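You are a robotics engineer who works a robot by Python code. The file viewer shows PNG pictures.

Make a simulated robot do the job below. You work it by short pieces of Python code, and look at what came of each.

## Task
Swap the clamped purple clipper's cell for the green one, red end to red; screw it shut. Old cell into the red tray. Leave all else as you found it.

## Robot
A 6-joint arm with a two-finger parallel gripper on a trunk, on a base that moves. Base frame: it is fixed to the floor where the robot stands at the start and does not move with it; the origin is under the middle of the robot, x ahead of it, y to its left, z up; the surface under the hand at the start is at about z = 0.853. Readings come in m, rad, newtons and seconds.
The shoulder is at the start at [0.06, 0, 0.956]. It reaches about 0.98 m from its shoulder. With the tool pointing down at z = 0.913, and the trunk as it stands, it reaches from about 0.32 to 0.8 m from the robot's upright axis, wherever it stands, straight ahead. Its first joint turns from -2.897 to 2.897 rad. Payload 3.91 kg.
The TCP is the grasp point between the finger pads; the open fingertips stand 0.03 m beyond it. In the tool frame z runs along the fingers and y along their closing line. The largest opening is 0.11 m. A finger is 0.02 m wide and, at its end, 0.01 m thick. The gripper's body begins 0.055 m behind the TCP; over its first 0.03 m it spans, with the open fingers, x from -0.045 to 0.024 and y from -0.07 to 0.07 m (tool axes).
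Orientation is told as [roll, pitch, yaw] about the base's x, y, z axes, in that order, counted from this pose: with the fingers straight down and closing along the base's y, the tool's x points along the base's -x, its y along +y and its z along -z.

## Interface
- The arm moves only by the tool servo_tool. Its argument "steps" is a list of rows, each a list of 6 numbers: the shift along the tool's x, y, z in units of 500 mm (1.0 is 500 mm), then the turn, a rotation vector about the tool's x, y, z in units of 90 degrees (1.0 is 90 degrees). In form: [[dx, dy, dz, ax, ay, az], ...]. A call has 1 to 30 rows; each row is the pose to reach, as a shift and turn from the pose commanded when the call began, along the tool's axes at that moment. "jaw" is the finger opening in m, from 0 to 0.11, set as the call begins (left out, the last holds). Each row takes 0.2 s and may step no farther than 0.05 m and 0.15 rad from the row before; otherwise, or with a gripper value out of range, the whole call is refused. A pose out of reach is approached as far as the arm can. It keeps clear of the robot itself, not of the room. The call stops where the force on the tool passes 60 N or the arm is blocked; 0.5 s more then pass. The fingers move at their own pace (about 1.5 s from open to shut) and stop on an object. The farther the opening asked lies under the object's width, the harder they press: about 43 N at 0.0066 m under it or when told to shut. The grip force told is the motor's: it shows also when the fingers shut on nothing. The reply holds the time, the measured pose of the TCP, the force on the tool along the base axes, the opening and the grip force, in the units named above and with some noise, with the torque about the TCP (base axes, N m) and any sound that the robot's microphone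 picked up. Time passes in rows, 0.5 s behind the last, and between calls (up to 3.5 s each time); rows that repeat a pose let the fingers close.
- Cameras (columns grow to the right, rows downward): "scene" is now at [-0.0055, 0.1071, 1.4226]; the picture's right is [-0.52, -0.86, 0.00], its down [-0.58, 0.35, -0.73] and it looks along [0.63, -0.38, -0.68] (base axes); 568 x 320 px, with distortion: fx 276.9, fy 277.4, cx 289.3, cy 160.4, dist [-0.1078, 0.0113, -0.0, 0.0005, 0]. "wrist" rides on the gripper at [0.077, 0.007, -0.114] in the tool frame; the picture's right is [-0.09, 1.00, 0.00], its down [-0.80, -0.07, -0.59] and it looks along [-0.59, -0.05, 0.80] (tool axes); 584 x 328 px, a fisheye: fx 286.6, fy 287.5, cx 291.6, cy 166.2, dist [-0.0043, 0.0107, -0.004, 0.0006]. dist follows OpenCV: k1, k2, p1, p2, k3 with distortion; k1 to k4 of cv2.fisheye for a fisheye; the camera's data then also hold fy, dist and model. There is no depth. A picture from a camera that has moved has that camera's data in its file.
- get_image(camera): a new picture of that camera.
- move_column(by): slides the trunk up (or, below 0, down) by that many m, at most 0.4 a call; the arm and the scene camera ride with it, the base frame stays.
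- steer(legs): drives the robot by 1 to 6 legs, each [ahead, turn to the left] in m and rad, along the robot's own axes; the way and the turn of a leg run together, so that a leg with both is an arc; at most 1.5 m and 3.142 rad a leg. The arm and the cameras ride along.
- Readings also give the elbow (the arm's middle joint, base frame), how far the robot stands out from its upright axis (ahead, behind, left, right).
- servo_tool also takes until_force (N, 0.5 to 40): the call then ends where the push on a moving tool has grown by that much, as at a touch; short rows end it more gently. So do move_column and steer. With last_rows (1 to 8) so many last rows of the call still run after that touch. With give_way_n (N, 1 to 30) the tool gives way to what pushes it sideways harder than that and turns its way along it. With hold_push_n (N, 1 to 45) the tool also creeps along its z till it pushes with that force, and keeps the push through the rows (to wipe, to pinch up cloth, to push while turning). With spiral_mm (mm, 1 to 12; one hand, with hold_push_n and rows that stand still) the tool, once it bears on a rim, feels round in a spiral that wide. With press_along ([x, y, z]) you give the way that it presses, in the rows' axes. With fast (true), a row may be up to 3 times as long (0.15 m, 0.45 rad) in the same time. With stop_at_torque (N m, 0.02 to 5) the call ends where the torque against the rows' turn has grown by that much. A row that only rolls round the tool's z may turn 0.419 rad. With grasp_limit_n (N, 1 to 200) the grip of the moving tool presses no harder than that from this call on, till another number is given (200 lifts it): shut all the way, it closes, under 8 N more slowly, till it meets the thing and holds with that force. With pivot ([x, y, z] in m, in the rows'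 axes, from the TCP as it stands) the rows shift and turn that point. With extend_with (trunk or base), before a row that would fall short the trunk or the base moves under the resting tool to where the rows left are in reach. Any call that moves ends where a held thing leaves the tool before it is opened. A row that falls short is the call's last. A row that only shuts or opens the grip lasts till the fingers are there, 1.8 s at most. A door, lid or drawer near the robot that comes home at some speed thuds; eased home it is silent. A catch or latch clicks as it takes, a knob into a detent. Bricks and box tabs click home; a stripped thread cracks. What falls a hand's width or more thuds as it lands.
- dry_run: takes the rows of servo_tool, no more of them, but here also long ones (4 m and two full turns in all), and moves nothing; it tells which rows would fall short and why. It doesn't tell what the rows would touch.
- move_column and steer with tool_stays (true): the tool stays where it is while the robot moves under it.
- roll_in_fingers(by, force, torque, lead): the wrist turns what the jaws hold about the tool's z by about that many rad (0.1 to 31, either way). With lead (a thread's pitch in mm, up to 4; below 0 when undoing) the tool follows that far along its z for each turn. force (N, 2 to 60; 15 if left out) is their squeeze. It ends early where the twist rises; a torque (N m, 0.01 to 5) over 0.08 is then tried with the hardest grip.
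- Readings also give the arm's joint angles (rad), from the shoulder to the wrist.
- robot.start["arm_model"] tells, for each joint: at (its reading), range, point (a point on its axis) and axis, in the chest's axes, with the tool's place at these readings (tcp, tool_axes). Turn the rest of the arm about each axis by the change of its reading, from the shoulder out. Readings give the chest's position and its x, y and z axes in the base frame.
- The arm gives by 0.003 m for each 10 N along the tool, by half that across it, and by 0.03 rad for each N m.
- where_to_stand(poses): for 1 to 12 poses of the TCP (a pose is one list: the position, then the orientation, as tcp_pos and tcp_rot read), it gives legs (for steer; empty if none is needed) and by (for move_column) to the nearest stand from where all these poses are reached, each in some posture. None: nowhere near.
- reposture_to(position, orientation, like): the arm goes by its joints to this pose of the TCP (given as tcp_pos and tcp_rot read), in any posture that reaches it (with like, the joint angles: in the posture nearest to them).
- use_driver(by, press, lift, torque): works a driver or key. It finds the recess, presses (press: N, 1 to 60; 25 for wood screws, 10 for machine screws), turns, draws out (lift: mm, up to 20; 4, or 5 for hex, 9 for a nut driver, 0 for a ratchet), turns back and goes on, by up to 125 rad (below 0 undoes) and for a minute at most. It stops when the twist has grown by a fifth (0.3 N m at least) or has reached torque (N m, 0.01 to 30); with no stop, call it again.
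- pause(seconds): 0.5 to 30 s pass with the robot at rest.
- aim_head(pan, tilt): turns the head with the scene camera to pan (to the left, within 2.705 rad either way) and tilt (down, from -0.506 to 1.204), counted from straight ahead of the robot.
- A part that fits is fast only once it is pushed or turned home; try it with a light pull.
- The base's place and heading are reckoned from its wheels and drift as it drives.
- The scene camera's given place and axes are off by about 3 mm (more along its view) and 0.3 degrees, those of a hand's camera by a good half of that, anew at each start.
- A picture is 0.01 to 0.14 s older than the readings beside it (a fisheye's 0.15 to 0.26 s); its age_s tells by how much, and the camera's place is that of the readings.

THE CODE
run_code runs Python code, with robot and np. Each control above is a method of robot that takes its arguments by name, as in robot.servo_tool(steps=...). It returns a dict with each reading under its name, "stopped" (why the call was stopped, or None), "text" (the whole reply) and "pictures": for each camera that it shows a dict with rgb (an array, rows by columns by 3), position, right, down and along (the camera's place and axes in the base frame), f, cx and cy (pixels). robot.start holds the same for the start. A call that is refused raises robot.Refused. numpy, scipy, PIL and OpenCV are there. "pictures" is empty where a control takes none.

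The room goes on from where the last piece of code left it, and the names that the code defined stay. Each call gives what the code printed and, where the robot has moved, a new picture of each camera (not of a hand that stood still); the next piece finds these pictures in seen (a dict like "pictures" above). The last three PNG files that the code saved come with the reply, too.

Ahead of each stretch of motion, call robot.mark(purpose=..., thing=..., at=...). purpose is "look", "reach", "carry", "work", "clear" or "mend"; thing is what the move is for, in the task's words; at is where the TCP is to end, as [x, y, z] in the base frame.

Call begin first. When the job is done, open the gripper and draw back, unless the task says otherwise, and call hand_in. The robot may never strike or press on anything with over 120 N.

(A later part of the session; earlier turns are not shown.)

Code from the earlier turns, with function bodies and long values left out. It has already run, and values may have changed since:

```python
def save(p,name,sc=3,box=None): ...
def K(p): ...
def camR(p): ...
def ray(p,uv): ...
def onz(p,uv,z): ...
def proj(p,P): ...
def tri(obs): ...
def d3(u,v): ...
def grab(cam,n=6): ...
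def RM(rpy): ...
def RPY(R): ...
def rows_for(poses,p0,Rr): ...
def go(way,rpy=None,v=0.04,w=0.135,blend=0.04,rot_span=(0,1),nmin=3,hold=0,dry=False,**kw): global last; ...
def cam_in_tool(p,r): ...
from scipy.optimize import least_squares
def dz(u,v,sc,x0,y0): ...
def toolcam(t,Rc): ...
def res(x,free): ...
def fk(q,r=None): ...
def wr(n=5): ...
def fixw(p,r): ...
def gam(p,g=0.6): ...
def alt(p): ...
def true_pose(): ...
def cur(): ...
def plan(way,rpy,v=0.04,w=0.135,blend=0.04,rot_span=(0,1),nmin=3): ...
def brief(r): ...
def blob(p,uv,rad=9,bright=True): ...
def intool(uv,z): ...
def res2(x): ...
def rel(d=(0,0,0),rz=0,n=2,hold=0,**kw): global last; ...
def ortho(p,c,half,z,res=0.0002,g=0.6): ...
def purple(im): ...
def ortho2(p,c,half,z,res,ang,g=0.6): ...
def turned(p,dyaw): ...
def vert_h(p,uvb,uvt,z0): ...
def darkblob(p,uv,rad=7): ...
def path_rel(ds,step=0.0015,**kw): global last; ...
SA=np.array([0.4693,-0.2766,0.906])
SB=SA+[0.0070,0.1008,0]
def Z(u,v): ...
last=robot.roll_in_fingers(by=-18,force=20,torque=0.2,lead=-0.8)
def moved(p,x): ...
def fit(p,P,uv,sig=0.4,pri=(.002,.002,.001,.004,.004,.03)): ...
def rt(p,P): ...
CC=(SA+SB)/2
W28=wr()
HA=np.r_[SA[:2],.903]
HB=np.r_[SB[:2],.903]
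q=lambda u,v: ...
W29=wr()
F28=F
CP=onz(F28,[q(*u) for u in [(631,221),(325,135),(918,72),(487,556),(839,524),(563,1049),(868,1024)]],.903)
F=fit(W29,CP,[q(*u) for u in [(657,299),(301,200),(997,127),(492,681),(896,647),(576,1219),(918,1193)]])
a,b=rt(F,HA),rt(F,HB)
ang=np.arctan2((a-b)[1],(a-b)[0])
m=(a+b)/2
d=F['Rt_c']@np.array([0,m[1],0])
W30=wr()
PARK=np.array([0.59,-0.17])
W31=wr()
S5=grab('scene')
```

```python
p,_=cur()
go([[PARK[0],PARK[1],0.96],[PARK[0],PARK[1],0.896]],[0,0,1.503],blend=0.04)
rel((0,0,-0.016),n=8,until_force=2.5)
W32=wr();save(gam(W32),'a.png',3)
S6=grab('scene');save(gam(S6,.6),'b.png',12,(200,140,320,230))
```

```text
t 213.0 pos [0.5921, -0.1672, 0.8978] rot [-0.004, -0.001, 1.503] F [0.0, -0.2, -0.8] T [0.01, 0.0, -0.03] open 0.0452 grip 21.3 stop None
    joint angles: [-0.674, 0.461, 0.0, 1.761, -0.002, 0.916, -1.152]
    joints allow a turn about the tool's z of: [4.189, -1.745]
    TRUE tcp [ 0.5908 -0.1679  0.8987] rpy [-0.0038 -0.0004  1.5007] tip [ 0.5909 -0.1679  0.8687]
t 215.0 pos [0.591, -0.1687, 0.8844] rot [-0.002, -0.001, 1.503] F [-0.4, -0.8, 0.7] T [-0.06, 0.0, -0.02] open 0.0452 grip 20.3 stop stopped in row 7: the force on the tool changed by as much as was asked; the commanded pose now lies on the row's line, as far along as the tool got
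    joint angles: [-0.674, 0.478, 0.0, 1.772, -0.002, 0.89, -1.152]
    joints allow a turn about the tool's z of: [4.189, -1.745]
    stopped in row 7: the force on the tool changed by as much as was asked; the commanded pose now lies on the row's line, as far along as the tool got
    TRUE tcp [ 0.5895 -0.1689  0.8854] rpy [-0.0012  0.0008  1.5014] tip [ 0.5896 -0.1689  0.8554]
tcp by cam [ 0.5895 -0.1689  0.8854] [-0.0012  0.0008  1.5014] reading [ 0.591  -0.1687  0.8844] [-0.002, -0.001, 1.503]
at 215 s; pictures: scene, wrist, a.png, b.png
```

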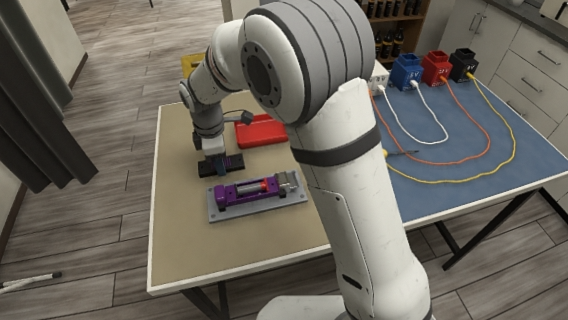

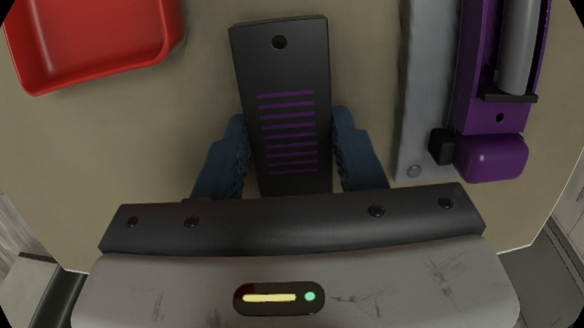

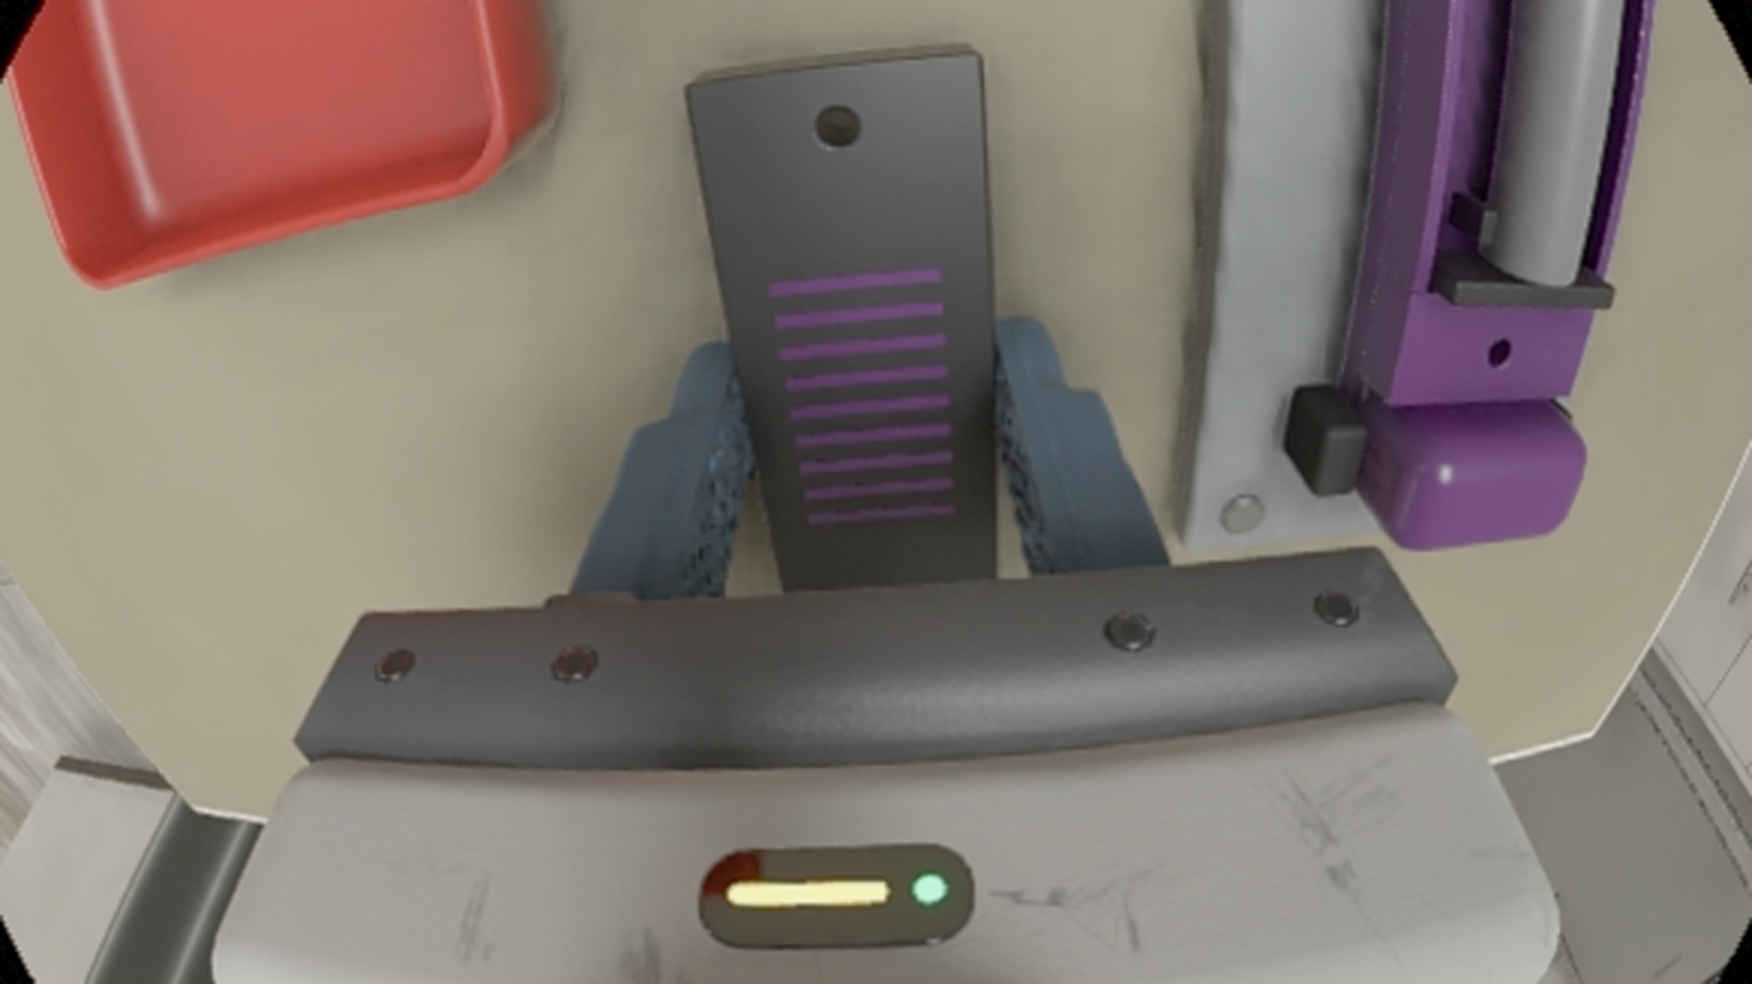

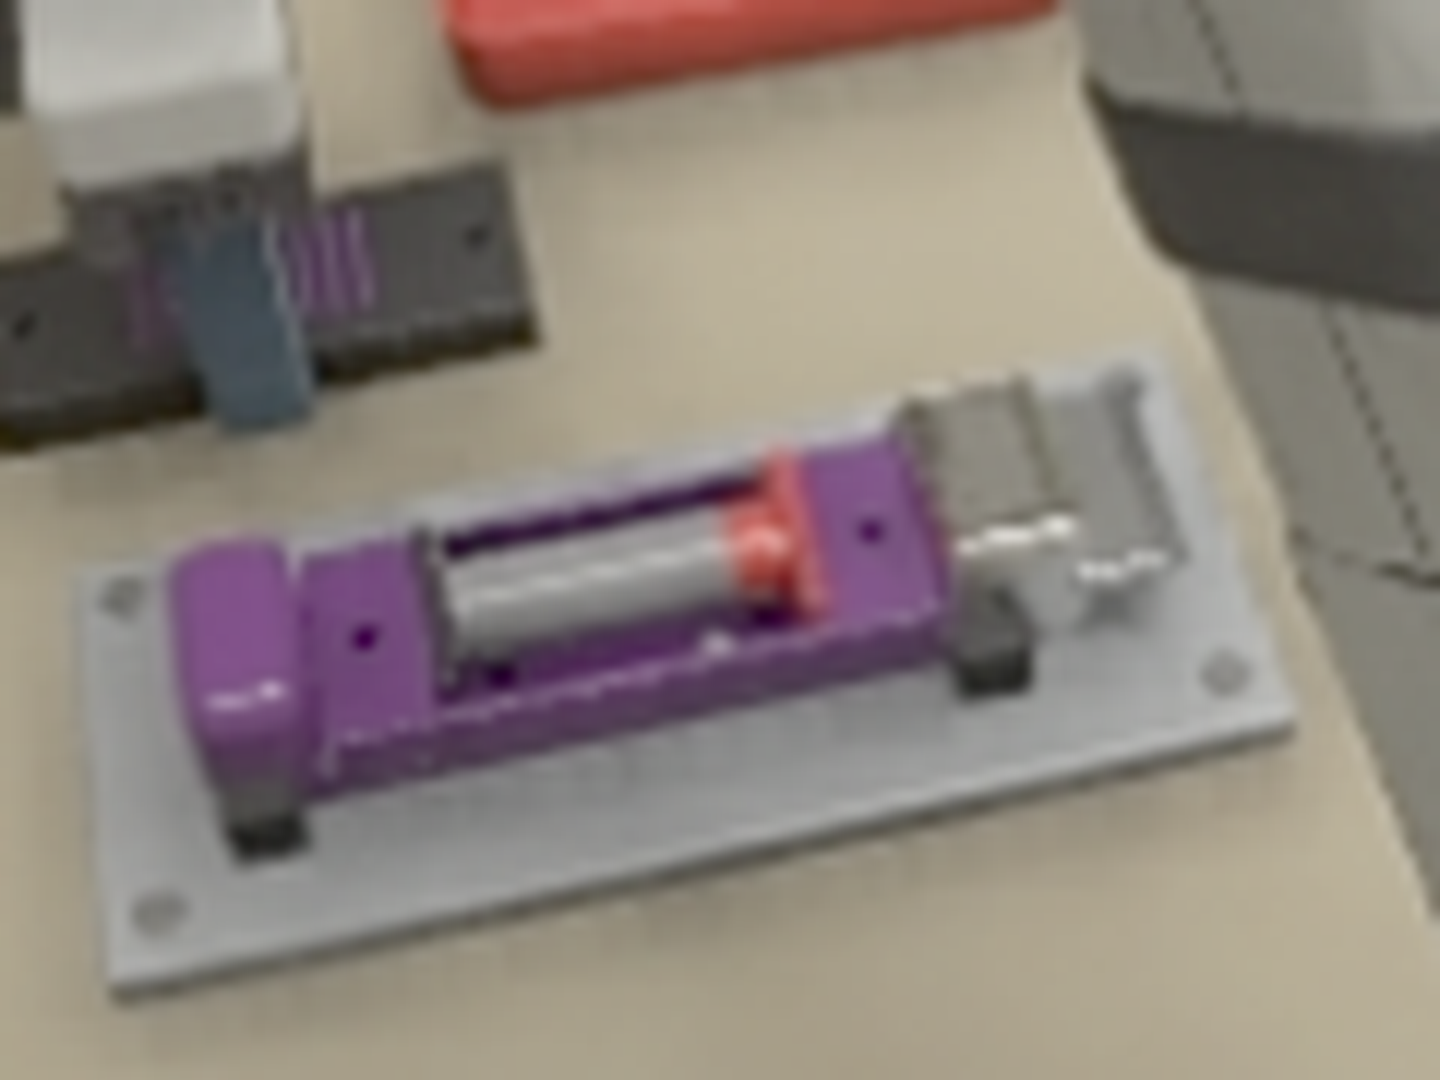

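```python
robot.mark(purpose="clear",thing="the clipper's cover on the table",at=[0.59,-0.17,0.93])
rel(n=1,jaw=0.056)
W33=wr()
robot.mark(purpose="reach",thing="old cell",at=[CC[0],CC[1],0.916])
p,_=cur()
go([[p[0],p[1],0.955],[CC[0]+.02,CC[1]+.01,0.957],[CC[0],CC[1],0.945]],[0,0,1.503],blend=0.035)
W34=wr();save(gam(W34),'a.png',7,(190,0,400,210));save(gam(W33,.5),'b.png',9,(420,0,570,150))
```

```text
t 215.6 pos [0.5911, -0.1687, 0.8842] rot [-0.002, -0.001, 1.501] F [0.2, -0.2, 0.2] T [0.0, 0.0, -0.01] open 0.0565 grip 0.2 stop None
    mean force: [0.1, -0.03, 0.15]
    joint angles: [-0.674, 0.478, 0.0, 1.772, -0.002, 0.89, -1.152]
    joints allow a turn about the tool's z of: [4.189, -1.745]
    TRUE tcp [ 0.5897 -0.1688  0.8851] rpy [-0.0008  0.0009  1.5014] tip [ 0.5897 -0.1688  0.8551]
tcp by cam [ 0.5897 -0.1688  0.8851] [-0.0008  0.0009  1.5014] reading [ 0.5911 -0.1687  0.8842] [-0.002, -0.001, 1.501]
t 217.6 pos [0.4732, -0.2251, 0.9458] rot [0.002, -0.006, 1.51] F [0.2, -0.2, 1.0] T [0.02, 0.0, 0.02] open 0.0565 grip 0.1 stop None
    joint angles: [-0.637, 0.117, 0.0, 2.119, 0.005, 0.906, -1.203]
    joints allow a turn about the tool's z of: [4.189, -1.745]
    TRUE tcp [ 0.4719 -0.2252  0.9447] rpy [ 0.0005 -0.0056  1.5121] tip [ 0.4719 -0.225   0.9147]
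tcp by cam [ 0.4719 -0.2252  0.9447] [ 0.0005 -0.0056  1.5121] reading [ 0.4732 -0.2251  0.9458] [0.002, -0.006, 1.51]
at 218 s; pictures: scene, wrist, a.png, b.png
```

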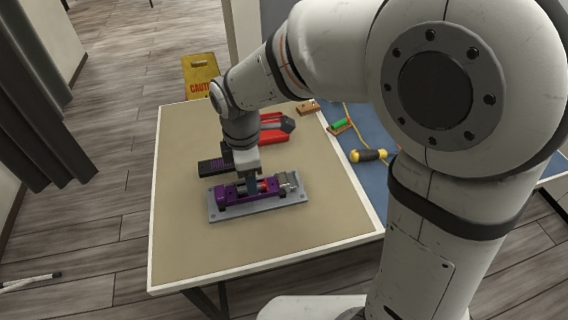

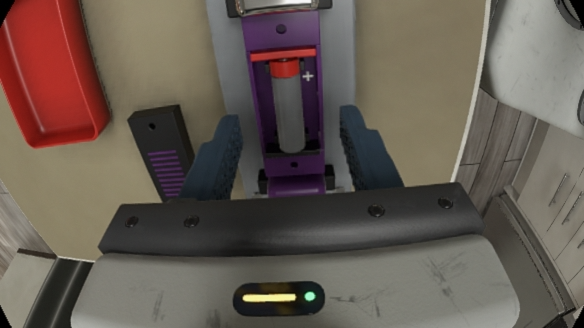

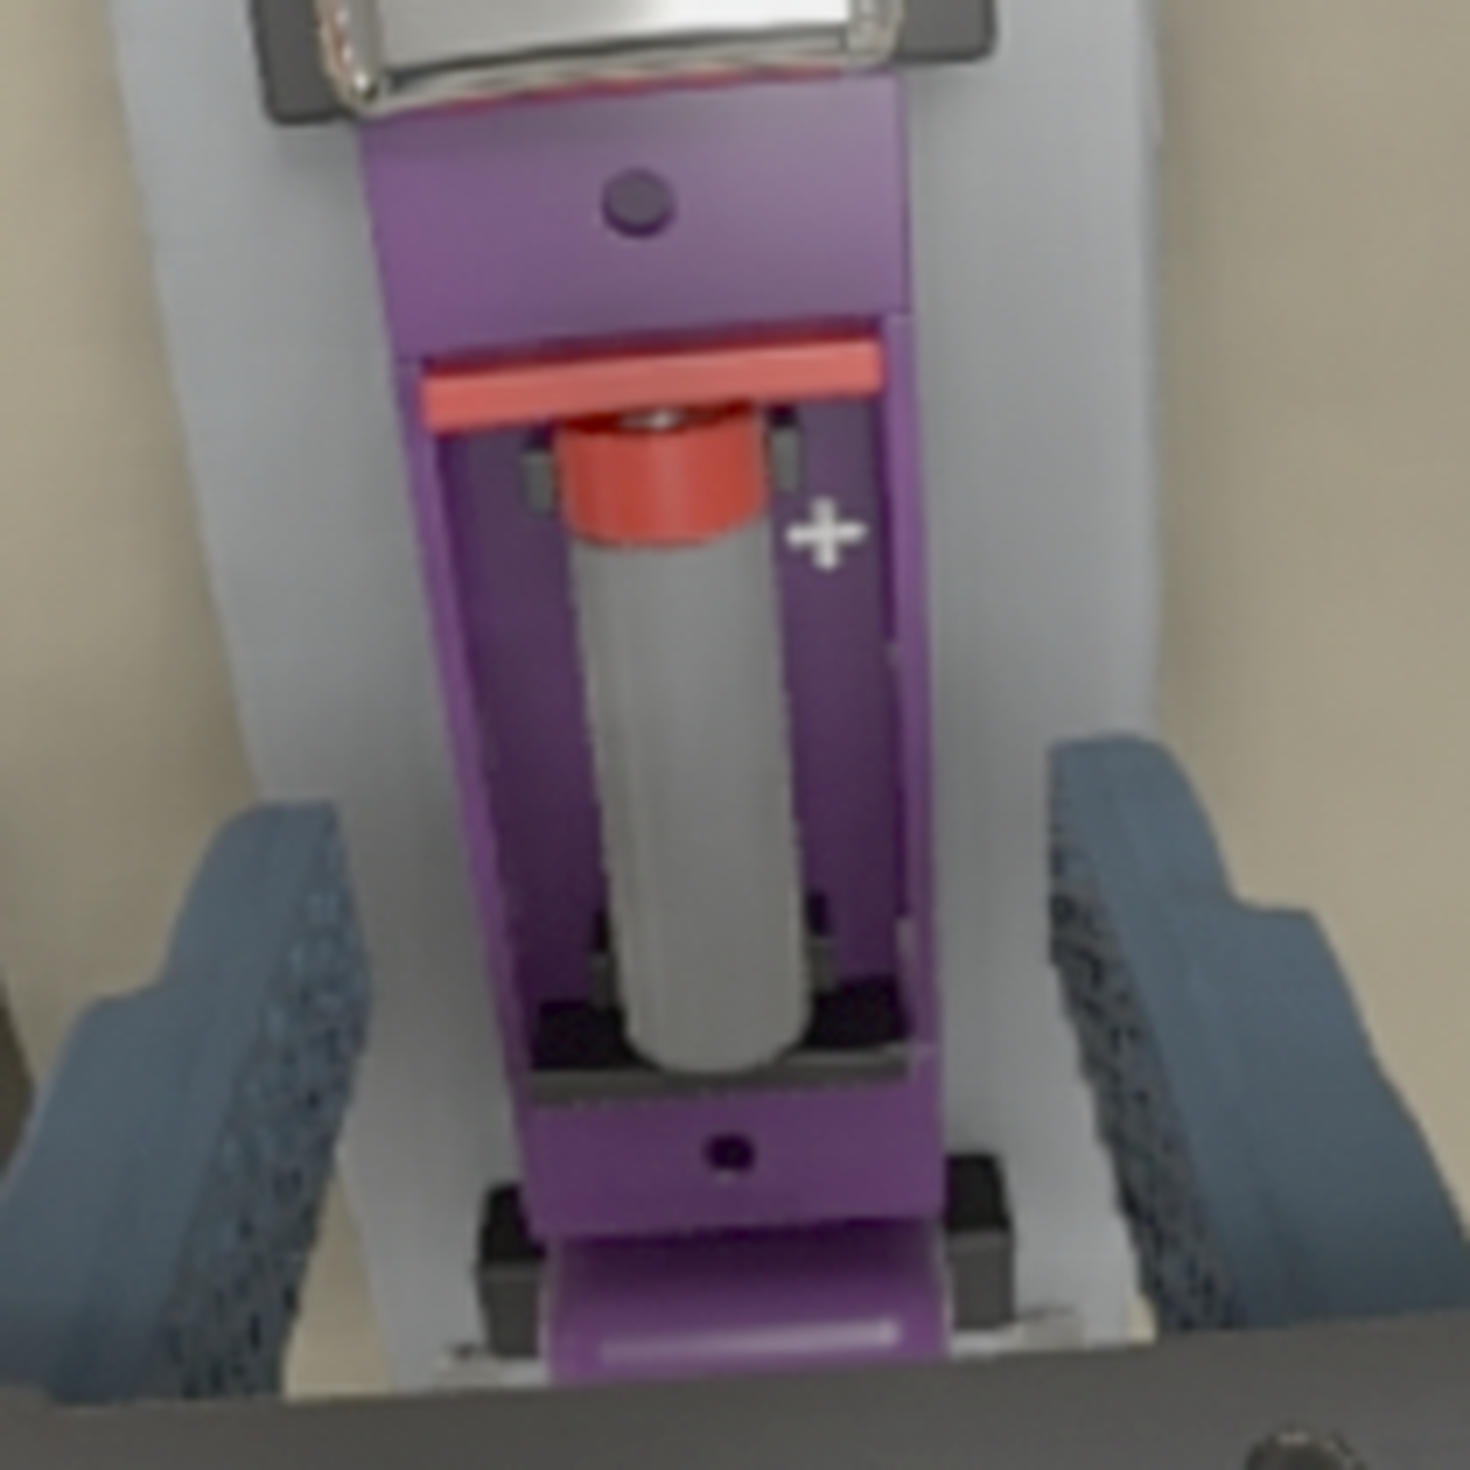

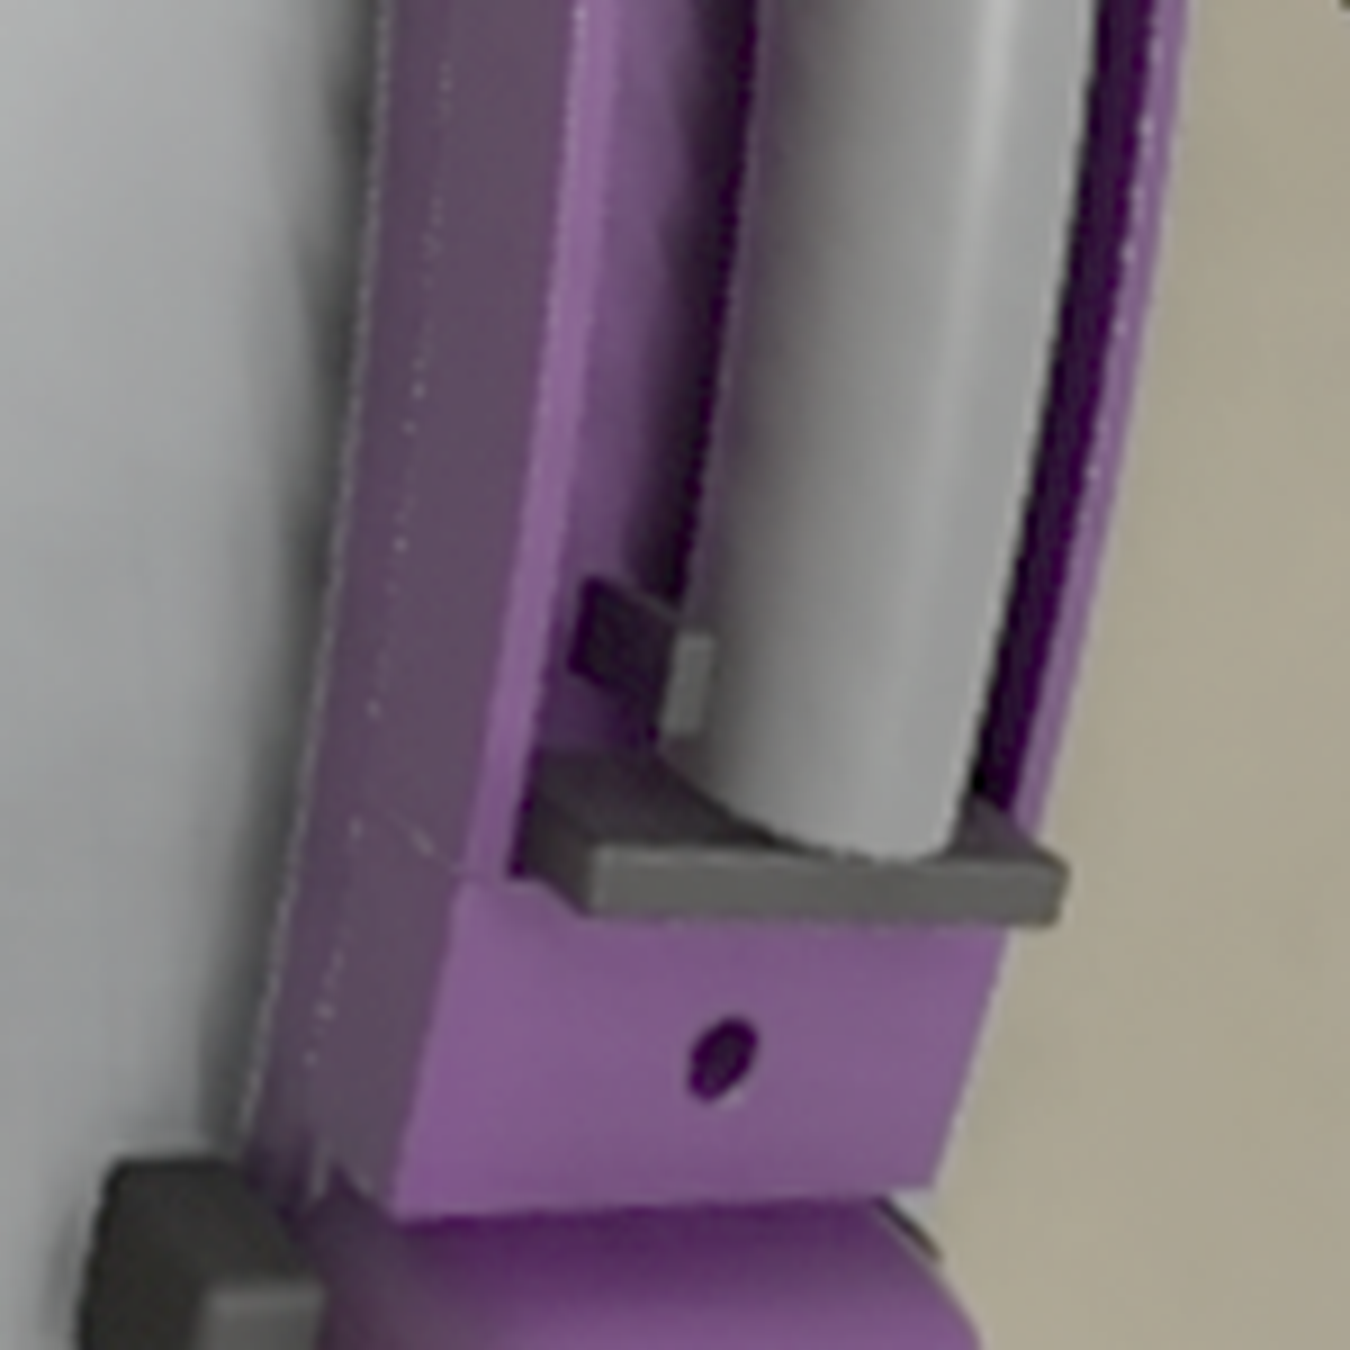

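```python
U=(HA-HB)/np.linalg.norm(HA-HB);V=np.cross([0,0,-1.],U)
def cw(u,v,z): return np.r_[(CC+u*U+v*V)[:2],z]
def wc(P): P=np.array(P);return np.stack([(P-CC)@U,(P-CC)@V,P[...,2]],-1)
ZB=0.8865
q=lambda u,v:dz(u,v,7,190,0); q3=lambda u,v:dz(u,v,9,420,0)
F34=fit(W34,[cw(.0505,0,ZB),cw(-.0505,0,ZB)],[q(638,202),q(729,1154)])
print(F34['tcp_c'],RPY(F34['Rt_c']))
for n,uv in [('out L',(392,360)),('in L',(422,357)),('in R',(882,315)),('out R',(913,313)),('end L',(528,1240)),('end R',(945,1215))]: print(n,wc(onz(F34,q(*uv),ZB)))
F33=fit(W33,[cw(-.0505,0,ZB),cw(-.0605,-.0226,ZB),cw(-.0605,.0226,ZB)],[q3(722,1060),q3(392,1222),q3(932,1190)])
for n,a,b in [('black plate inner L',(531,1073),(597,845)),('black plate inner R',(910,1043),(1070,868)),('black outer L',(533,1106),(585,918)),('guide top',(592,952),(675,632)),('guide bottom',(598,910),(588,575))]:
    X,e=tri([(F34,q(*a)),(F33,q3(*b))]);print(n,wc(X),e)
sil=[(F34,q(*u)) for u in [(570,560),(590,750),(617,980),(772,530),(788,740),(808,980)]]+[(F33,q3(*u)) for u in [(755,50),(730,320),(690,590),(1093,80),(1050,380),(985,720)]]
def rs(x):
    o=cw(0,x[0],x[1]);out=[]
    for p,uv in sil:
        d=ray(p,uv);n=np.cross(d,U);n/=np.linalg.norm(n);out.append(abs((o-p['position'])@n)-x[2])
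    return np.array(out)*1000
o=least_squares(rs,[0,.888,.009]);print('cell v,z,r',o.x,o.fun)
zc=o.x[1]
print('cell ends',wc(onz(F34,q(660,432),zc+.009)),wc(onz(F34,q(720,1073),zc+.009)),'band',wc(onz(F34,q(668,547),zc+.009)))
for z in (.893,.895,.897):print('red plate',wc(onz(F34,q(428,433),z)),wc(onz(F34,q(884,390),z)))
```

```text
fit [-0.0002 -0.0011  0.0007  0.0006 -0.     -0.0026] res px [-0.01 -0.14  0.01  0.18]
[ 0.4717 -0.2263  0.9455] [ 0.0005 -0.0062  1.5095]
out L [ 0.0385 -0.0229  0.8865]
in L [ 0.0384 -0.0202  0.8865]
in R [0.0387 0.0202 0.8865]
out R [0.0387 0.0229 0.8865]
end L [-0.0604 -0.0234  0.8865]
end R [-0.0607  0.0234  0.8865]
fit [ 0.0015 -0.0011 -0.0002  0.0001  0.0002 -0.0153] res px [ 0.   -0.05 -0.07 -0.09  0.04  0.13]
black plate inner L [-0.0338 -0.0189  0.8931] [array([0.04, 0.15]), array([-0.07, -0.24])]
black plate inner R [-0.0342  0.0197  0.8924] [array([0.18, 0.77]), array([-0.26, -1.05])]
black outer L [-0.0376 -0.0192  0.8936] [array([0.08, 0.29]), array([-0.12, -0.45])]
guide top [-0.0236 -0.0117  0.8875] [array([0.1 , 0.31]), array([-0.15, -0.47])]
guide bottom [-0.0235 -0.0116  0.8787] [array([0.02, 0.05]), array([-0.03, -0.08])]
cell v,z,r [0.0001 0.8886 0.0093] [-0.1567  0.1033  0.2372 -0.1338 -0.0398  0.3477 -0.0117 -0.1217 -0.0415  0.0621 -0.1169 -0.1281]
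cell ends [0.0324 0.0005 0.8976] [-0.0322  0.0004  0.8976] band [0.0221 0.0003 0.8976]
red plate [ 0.0331 -0.0195  0.893 ] [0.0335 0.0196 0.893 ]
red plate [ 0.0336 -0.0192  0.895 ] [0.0341 0.0194 0.895 ]
red plate [ 0.0342 -0.0189  0.897 ] [0.0346 0.0193 0.897 ]
at 218 s; pictures: none, as the robot has not moved
```

```python
rel((-0.0003,0.0001,0.9295-0.9455),rz=0.006,n=4,jaw=0.0196)
W35=wr();save(gam(W35),'a.png',7,(190,0,400,210))
def holeblob(p,uv,rad=8):
    u,v=int(round(uv[0])),int(round(uv[1]))
    for it in range(3):
        g=p['rgb'][v-rad:v+rad+1,u-rad:u+rad+1].astype(float).sum(2)
        lo,hi=np.percentile(g,5),np.percentile(g,70)
        w=np.clip(((lo+hi)/2-g)/((hi-lo)*.5)+.5,0,1);yy,xx=np.mgrid[-rad:rad+1,-rad:rad+1];w*=(xx**2+yy**2<=rad*rad)
        c=(u+(w*xx).sum()/w.sum(),v+(w*yy).sum()/w.sum());u,v=int(round(c[0])),int(round(c[1]))
    return np.array(c)
def bayfit(p):
    P=[cw(.0505,0,ZB),cw(-.0505,0,ZB)];uv=[holeblob(p,proj(p,P[0]),9),holeblob(p,proj(p,P[1]),5)];print(uv)
    F=fit(p,P,uv);print('tcp in clipper',wc(F['tcp_c']),'tip',wc(F['tcp_c']+.03*F['Rt_c'][:,2]),'yaw err',np.arctan2(F['Rt_c'][:,0]@V,F['Rt_c'][:,0]@U));return F
bayfit(W34);F35=bayfit(W35)
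```

```text
t 218.9 pos [0.4744, -0.2261, 0.9304] rot [0.002, -0.004, 1.503] F [0.2, 0.1, 0.4] T [0.0, 0.01, -0.01] open 0.0323 grip 0.2 stop None
    joint angles: [-0.635, 0.141, 0.0, 2.135, 0.005, 0.866, -1.196]
    joints allow a turn about the tool's z of: [4.189, -1.745]
    TRUE tcp [ 0.4728 -0.2261  0.93  ] rpy [ 0.0032 -0.0049  1.5013] tip [ 0.4727 -0.2259  0.9   ]
tcp by cam [ 0.4728 -0.2258  0.9296] [ 0.0034 -0.0046  1.5018] reading [ 0.4744 -0.2261  0.9304] [0.002, -0.004, 1.503]
[array([280.5323,  28.8756]), array([293.8188, 164.1512])]
fit [-0.0003 -0.0014  0.0014  0.0009 -0.     -0.0048] res px [-0.01 -0.2   0.01  0.27]
tcp in clipper [0.0005 0.0011 0.9461] tip [0.0003 0.0012 0.9161] yaw err -0.005771602062007319
[array([281.0174,  32.9683]), array([296.4043, 176.4105])]
fit [ 0.0002 -0.0009  0.0016  0.001  -0.0001 -0.0042] res px [-0.01 -0.16  0.01  0.24]
tcp in clipper [ 0.0004 -0.0003  0.9312] tip [ 0.0003 -0.0002  0.9012] yaw err 0.003839397812169466
at 219 s; pictures: scene, wrist, a.png
```

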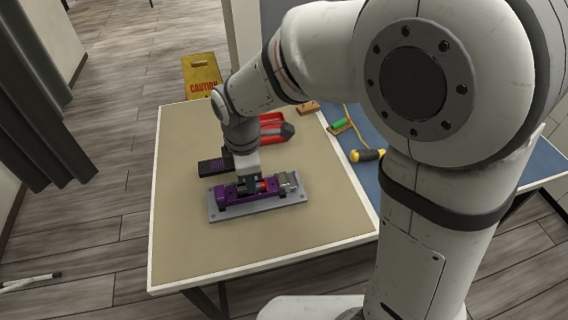

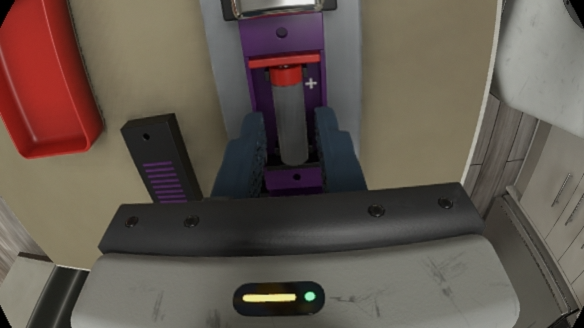

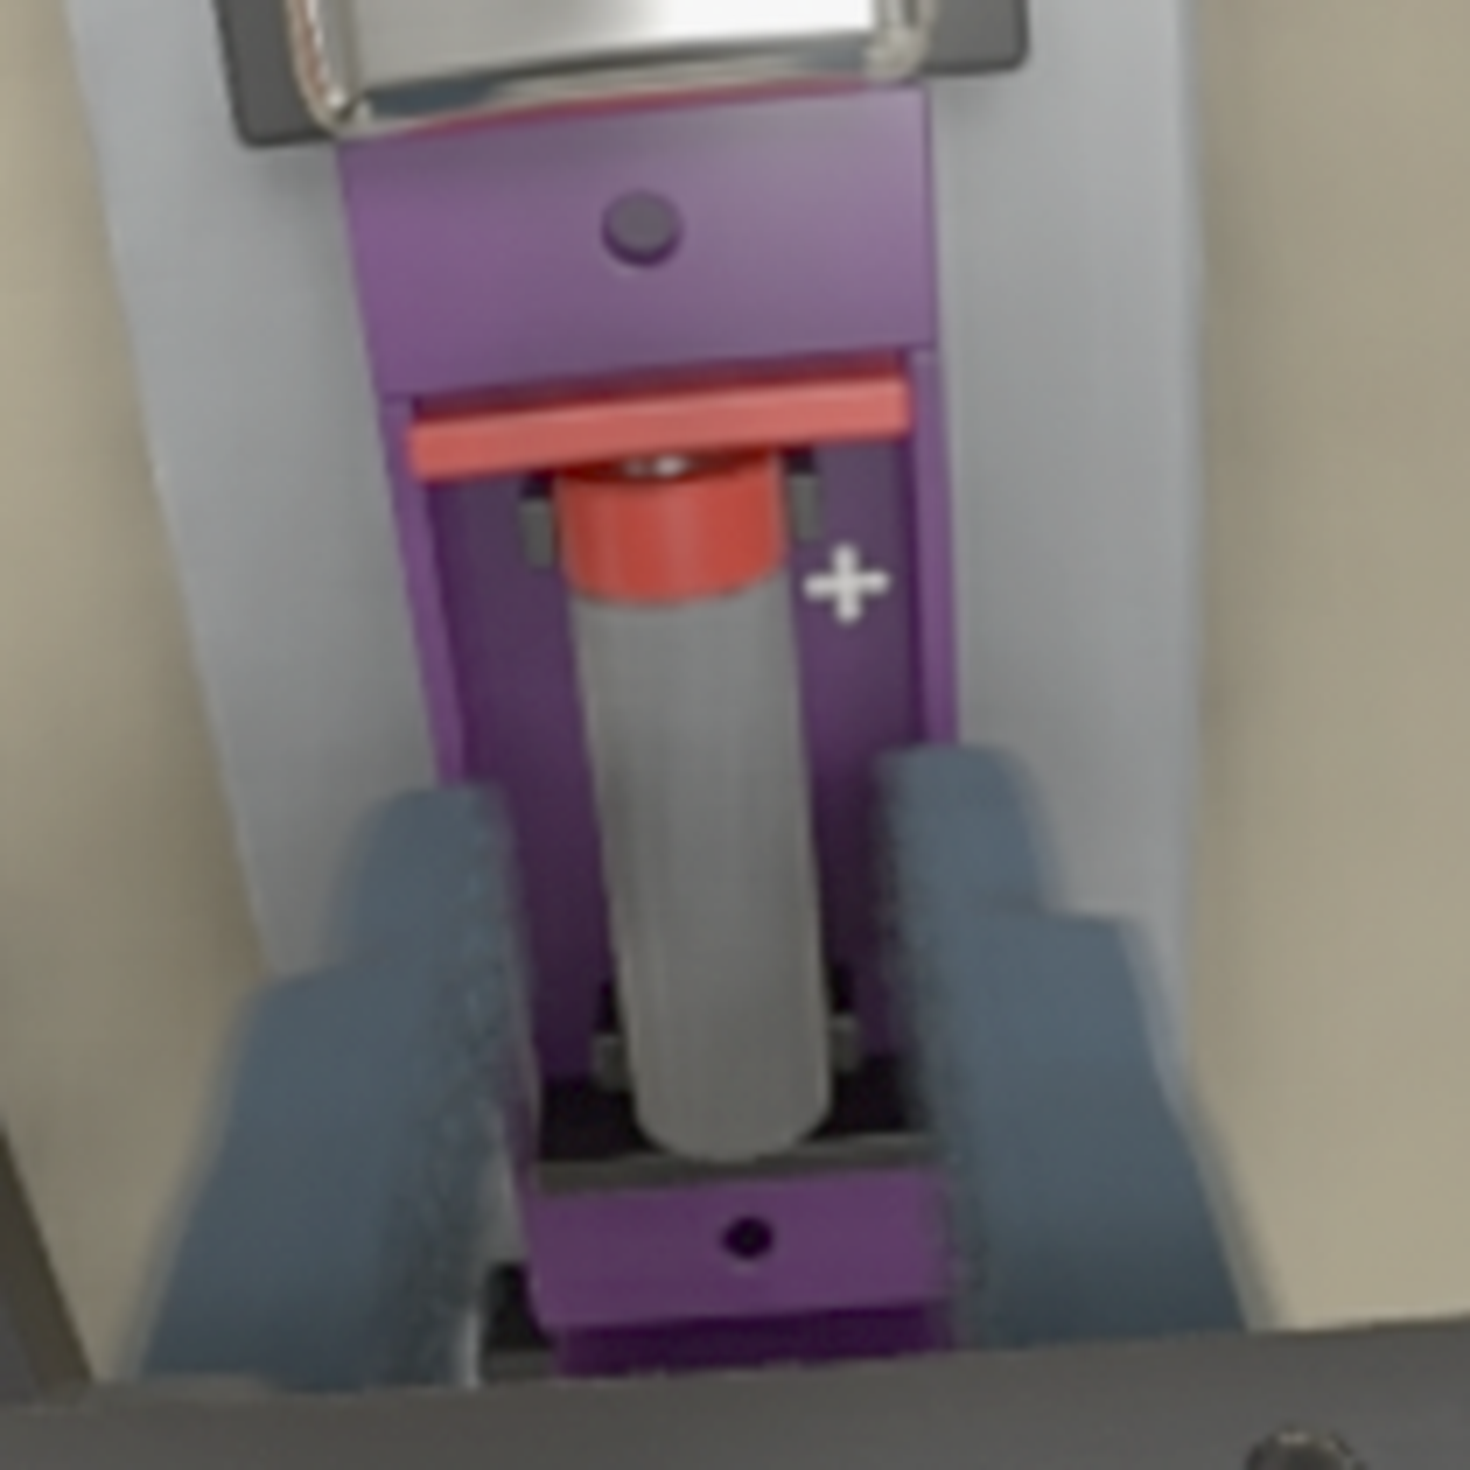

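```python
W35=wr();save(gam(W35),'a.png',7,(190,0,400,210));F35=bayfit(W35)
tipc=wc(F35['tcp_c']+.03*F35['Rt_c'][:,2])
rel((0,0,0.8835-tipc[2]),n=9,until_force=4)
W36=wr();save(gam(W36),'b.png',7,(190,0,400,210))
```

```text
tcp by cam [ 0.4724 -0.2253  0.9295] [ 0.0029 -0.0038  1.5035] reading [ 0.4744 -0.2261  0.9304] [0.002, -0.004, 1.503]
[array([281.099 ,  32.9544]), array([296.3947, 176.5241])]
fit [ 0.0007 -0.0013  0.0016  0.001  -0.0002 -0.0052] res px [-0.02 -0.17 -0.    0.24]
tcp in clipper [ 0.0004 -0.0002  0.9311] tip [ 0.0002 -0.0002  0.9011] yaw err 0.0032395887173642204
t 221.6 pos [0.4752, -0.2256, 0.9179] rot [0.004, -0.004, 1.503] F [0.2, 0.0, 0.2] T [0.02, 0.0, 0.0] open 0.0193 grip 0.5 stop stopped in row 9: the force on the tool changed by as much as was asked; the commanded pose now lies on the row's line, as far along as the tool got
    joint angles: [-0.637, 0.164, 0.0, 2.149, 0.005, 0.831, -1.196]
    joints allow a turn about the tool's z of: [4.189, -1.745]
    stopped in row 9: the force on the tool changed by as much as was asked; the commanded pose now lies on the row's line, as far along as the tool got
    TRUE tcp [ 0.4731 -0.2256  0.9168] rpy [ 0.0033 -0.0027  1.5037] tip [ 0.473  -0.2255  0.8868]
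tcp by cam [ 0.4731 -0.2256  0.9168] [ 0.0033 -0.0027  1.5037] reading [ 0.4752 -0.2256  0.9179] [0.004, -0.004, 1.503]
at 222 s; pictures: scene, wrist, a.png, b.png
```

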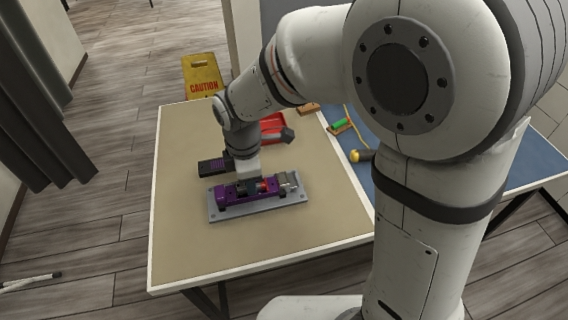

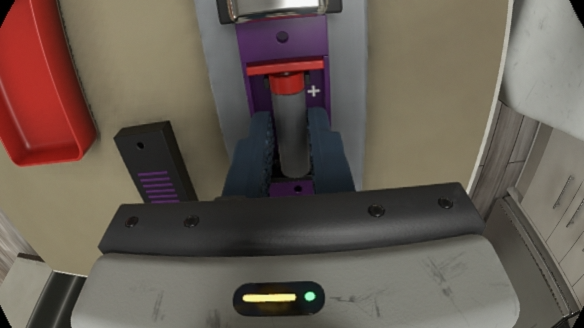

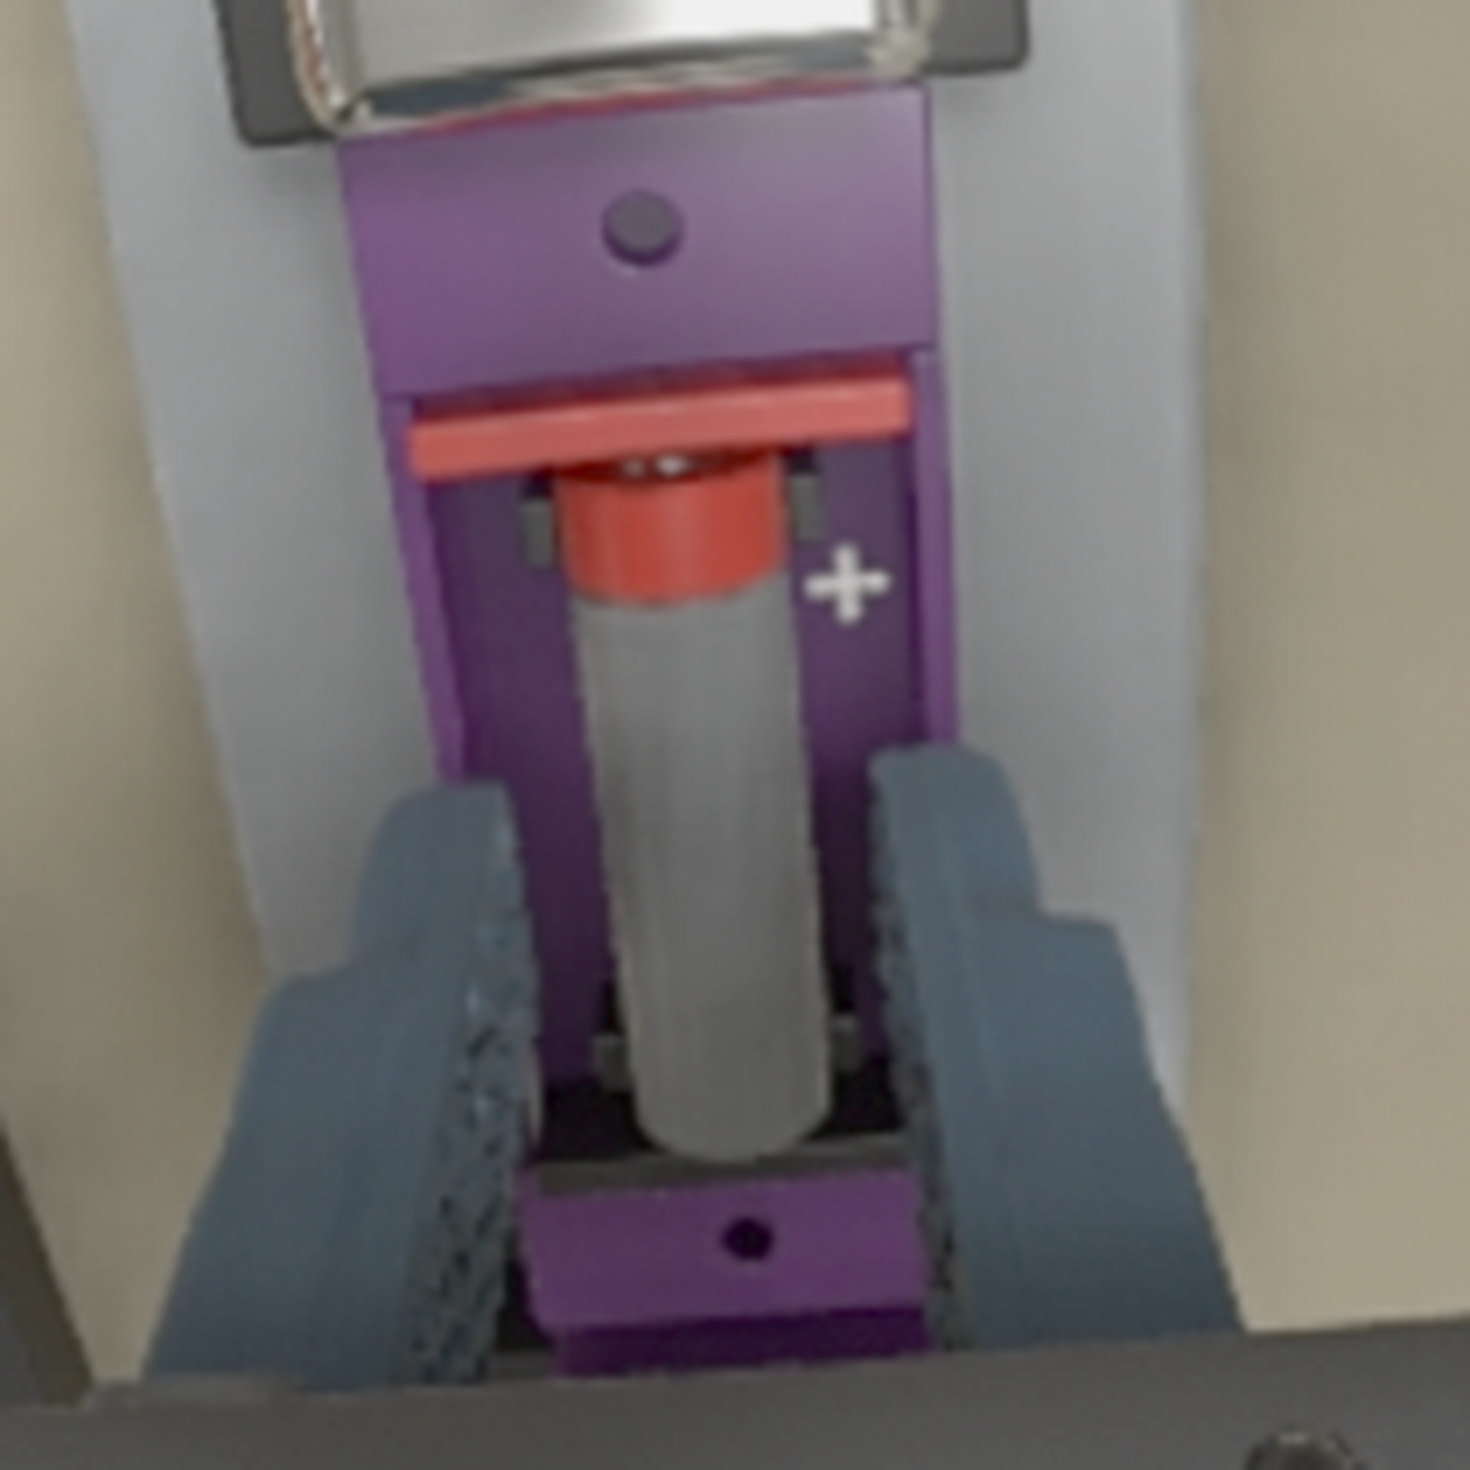

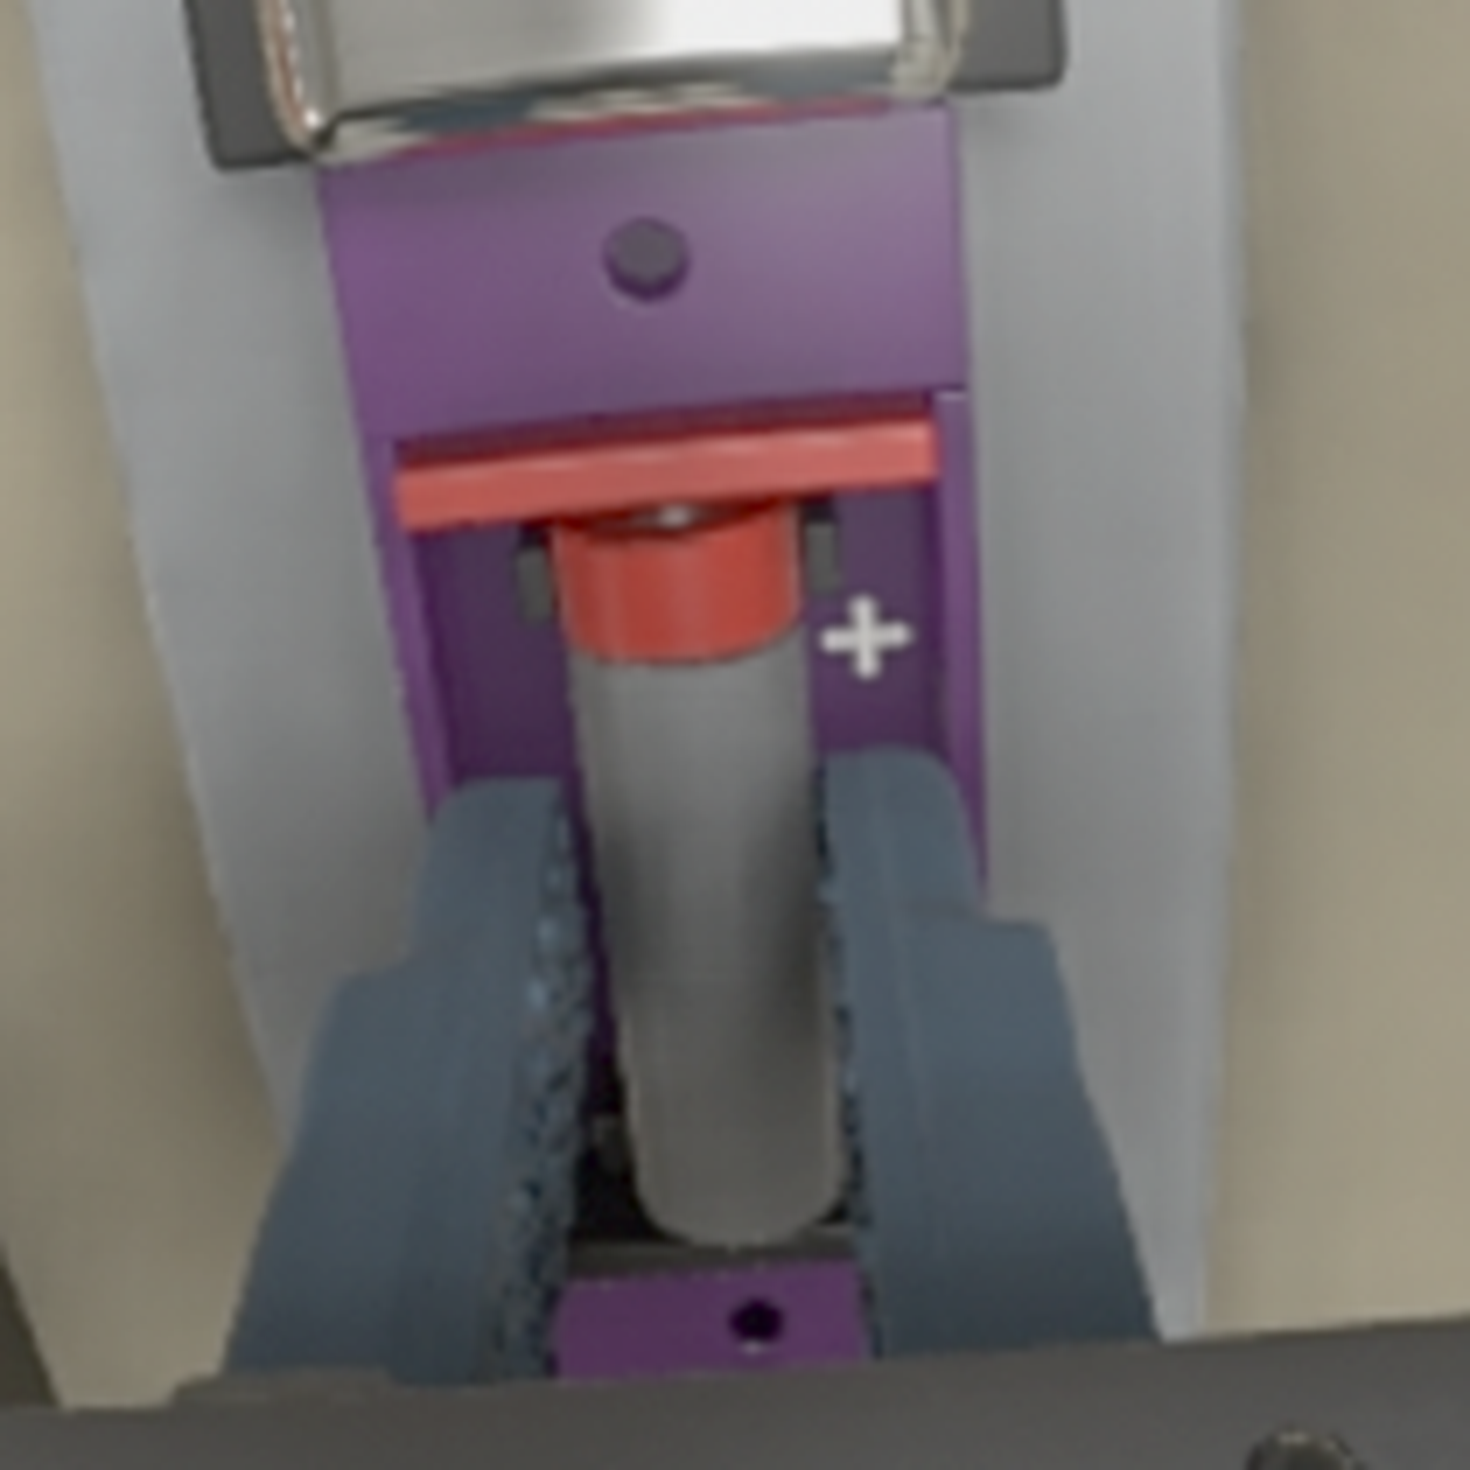

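```python
F36=bayfit(W36)
rel(n=1,hold=2,jaw=0.0,grasp_limit_n=30)
W37=wr();F37=bayfit(W37);save(gam(W37),'a.png',7,(190,0,400,210))
TR=np.array([0.688,-0.303])
if last['opening']>0.016:
    robot.mark(purpose="carry",thing="old cell to the red tray",at=[TR[0],TR[1],0.893])
    path_rel([(0,0,.008),(0,0,.025)],step=.003,until_force=15)
    W38=wr();save(gam(W38),'b.png',7,(190,0,400,210))
```

```text
[array([281.8866,  37.1783]), array([297.6295, 188.2906])]
fit [ 0.0006 -0.0011  0.0016  0.0011 -0.0001 -0.004 ] res px [-0.02 -0.14 -0.    0.21]
tcp in clipper [ 0.0004 -0.001   0.9184] tip [ 0.0003 -0.0009  0.8884] yaw err 0.0017508837239460571
t 223.0 pos [0.4747, -0.2256, 0.9179] rot [0.002, -0.003, 1.504] F [-2.6, 1.0, 0.1] T [0.04, 0.08, 0.03] open 0.0168 grip 25.1 stop None
    mean force: [-1.92, 0.67, 0.93]
    joint angles: [-0.637, 0.162, 0.0, 2.15, 0.005, 0.831, -1.196]
    joints allow a turn about the tool's z of: [4.189, -1.745]
    TRUE tcp [ 0.4726 -0.2256  0.9169] rpy [ 0.0031 -0.0023  1.504 ] tip [ 0.4725 -0.2255  0.8869]
tcp by cam [ 0.4726 -0.2256  0.9169] [ 0.0031 -0.0023  1.504 ] reading [ 0.4747 -0.2256  0.9179] [0.002, -0.003, 1.504]
[array([280.9288,  37.2186]), array([297.0531, 188.2983])]
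fit [ 0.0007 -0.0011  0.0016  0.0011 -0.0002 -0.0052] res px [-0.02 -0.14 -0.    0.21]
tcp in clipper [ 0.0004 -0.0005  0.9184] tip [ 0.0003 -0.0004  0.8884] yaw err 0.0026817233730497022
t 225.2 pos [0.4756, -0.2245, 0.9422] rot [0.0, -0.004, 1.503] F [0.0, -0.7, -0.8] T [-0.01, -0.01, 0.03] open 0.0168 grip 24.8 stop None
    joint angles: [-0.637, 0.126, 0.0, 2.117, 0.003, 0.897, -1.194]
    joints allow a turn about the tool's z of: [4.189, -1.745]
    heard: pop
    TRUE tcp [ 0.4734 -0.2264  0.9427] rpy [-0.0016 -0.0026  1.5029] tip [ 0.4735 -0.2263  0.9127]
tcp by cam [ 0.4734 -0.2264  0.9427] [-0.0016 -0.0026  1.5029] reading [ 0.4756 -0.2245  0.9422] [0.0, -0.004, 1.503]
at 225 s; pictures: scene, wrist, a.png, b.png
```

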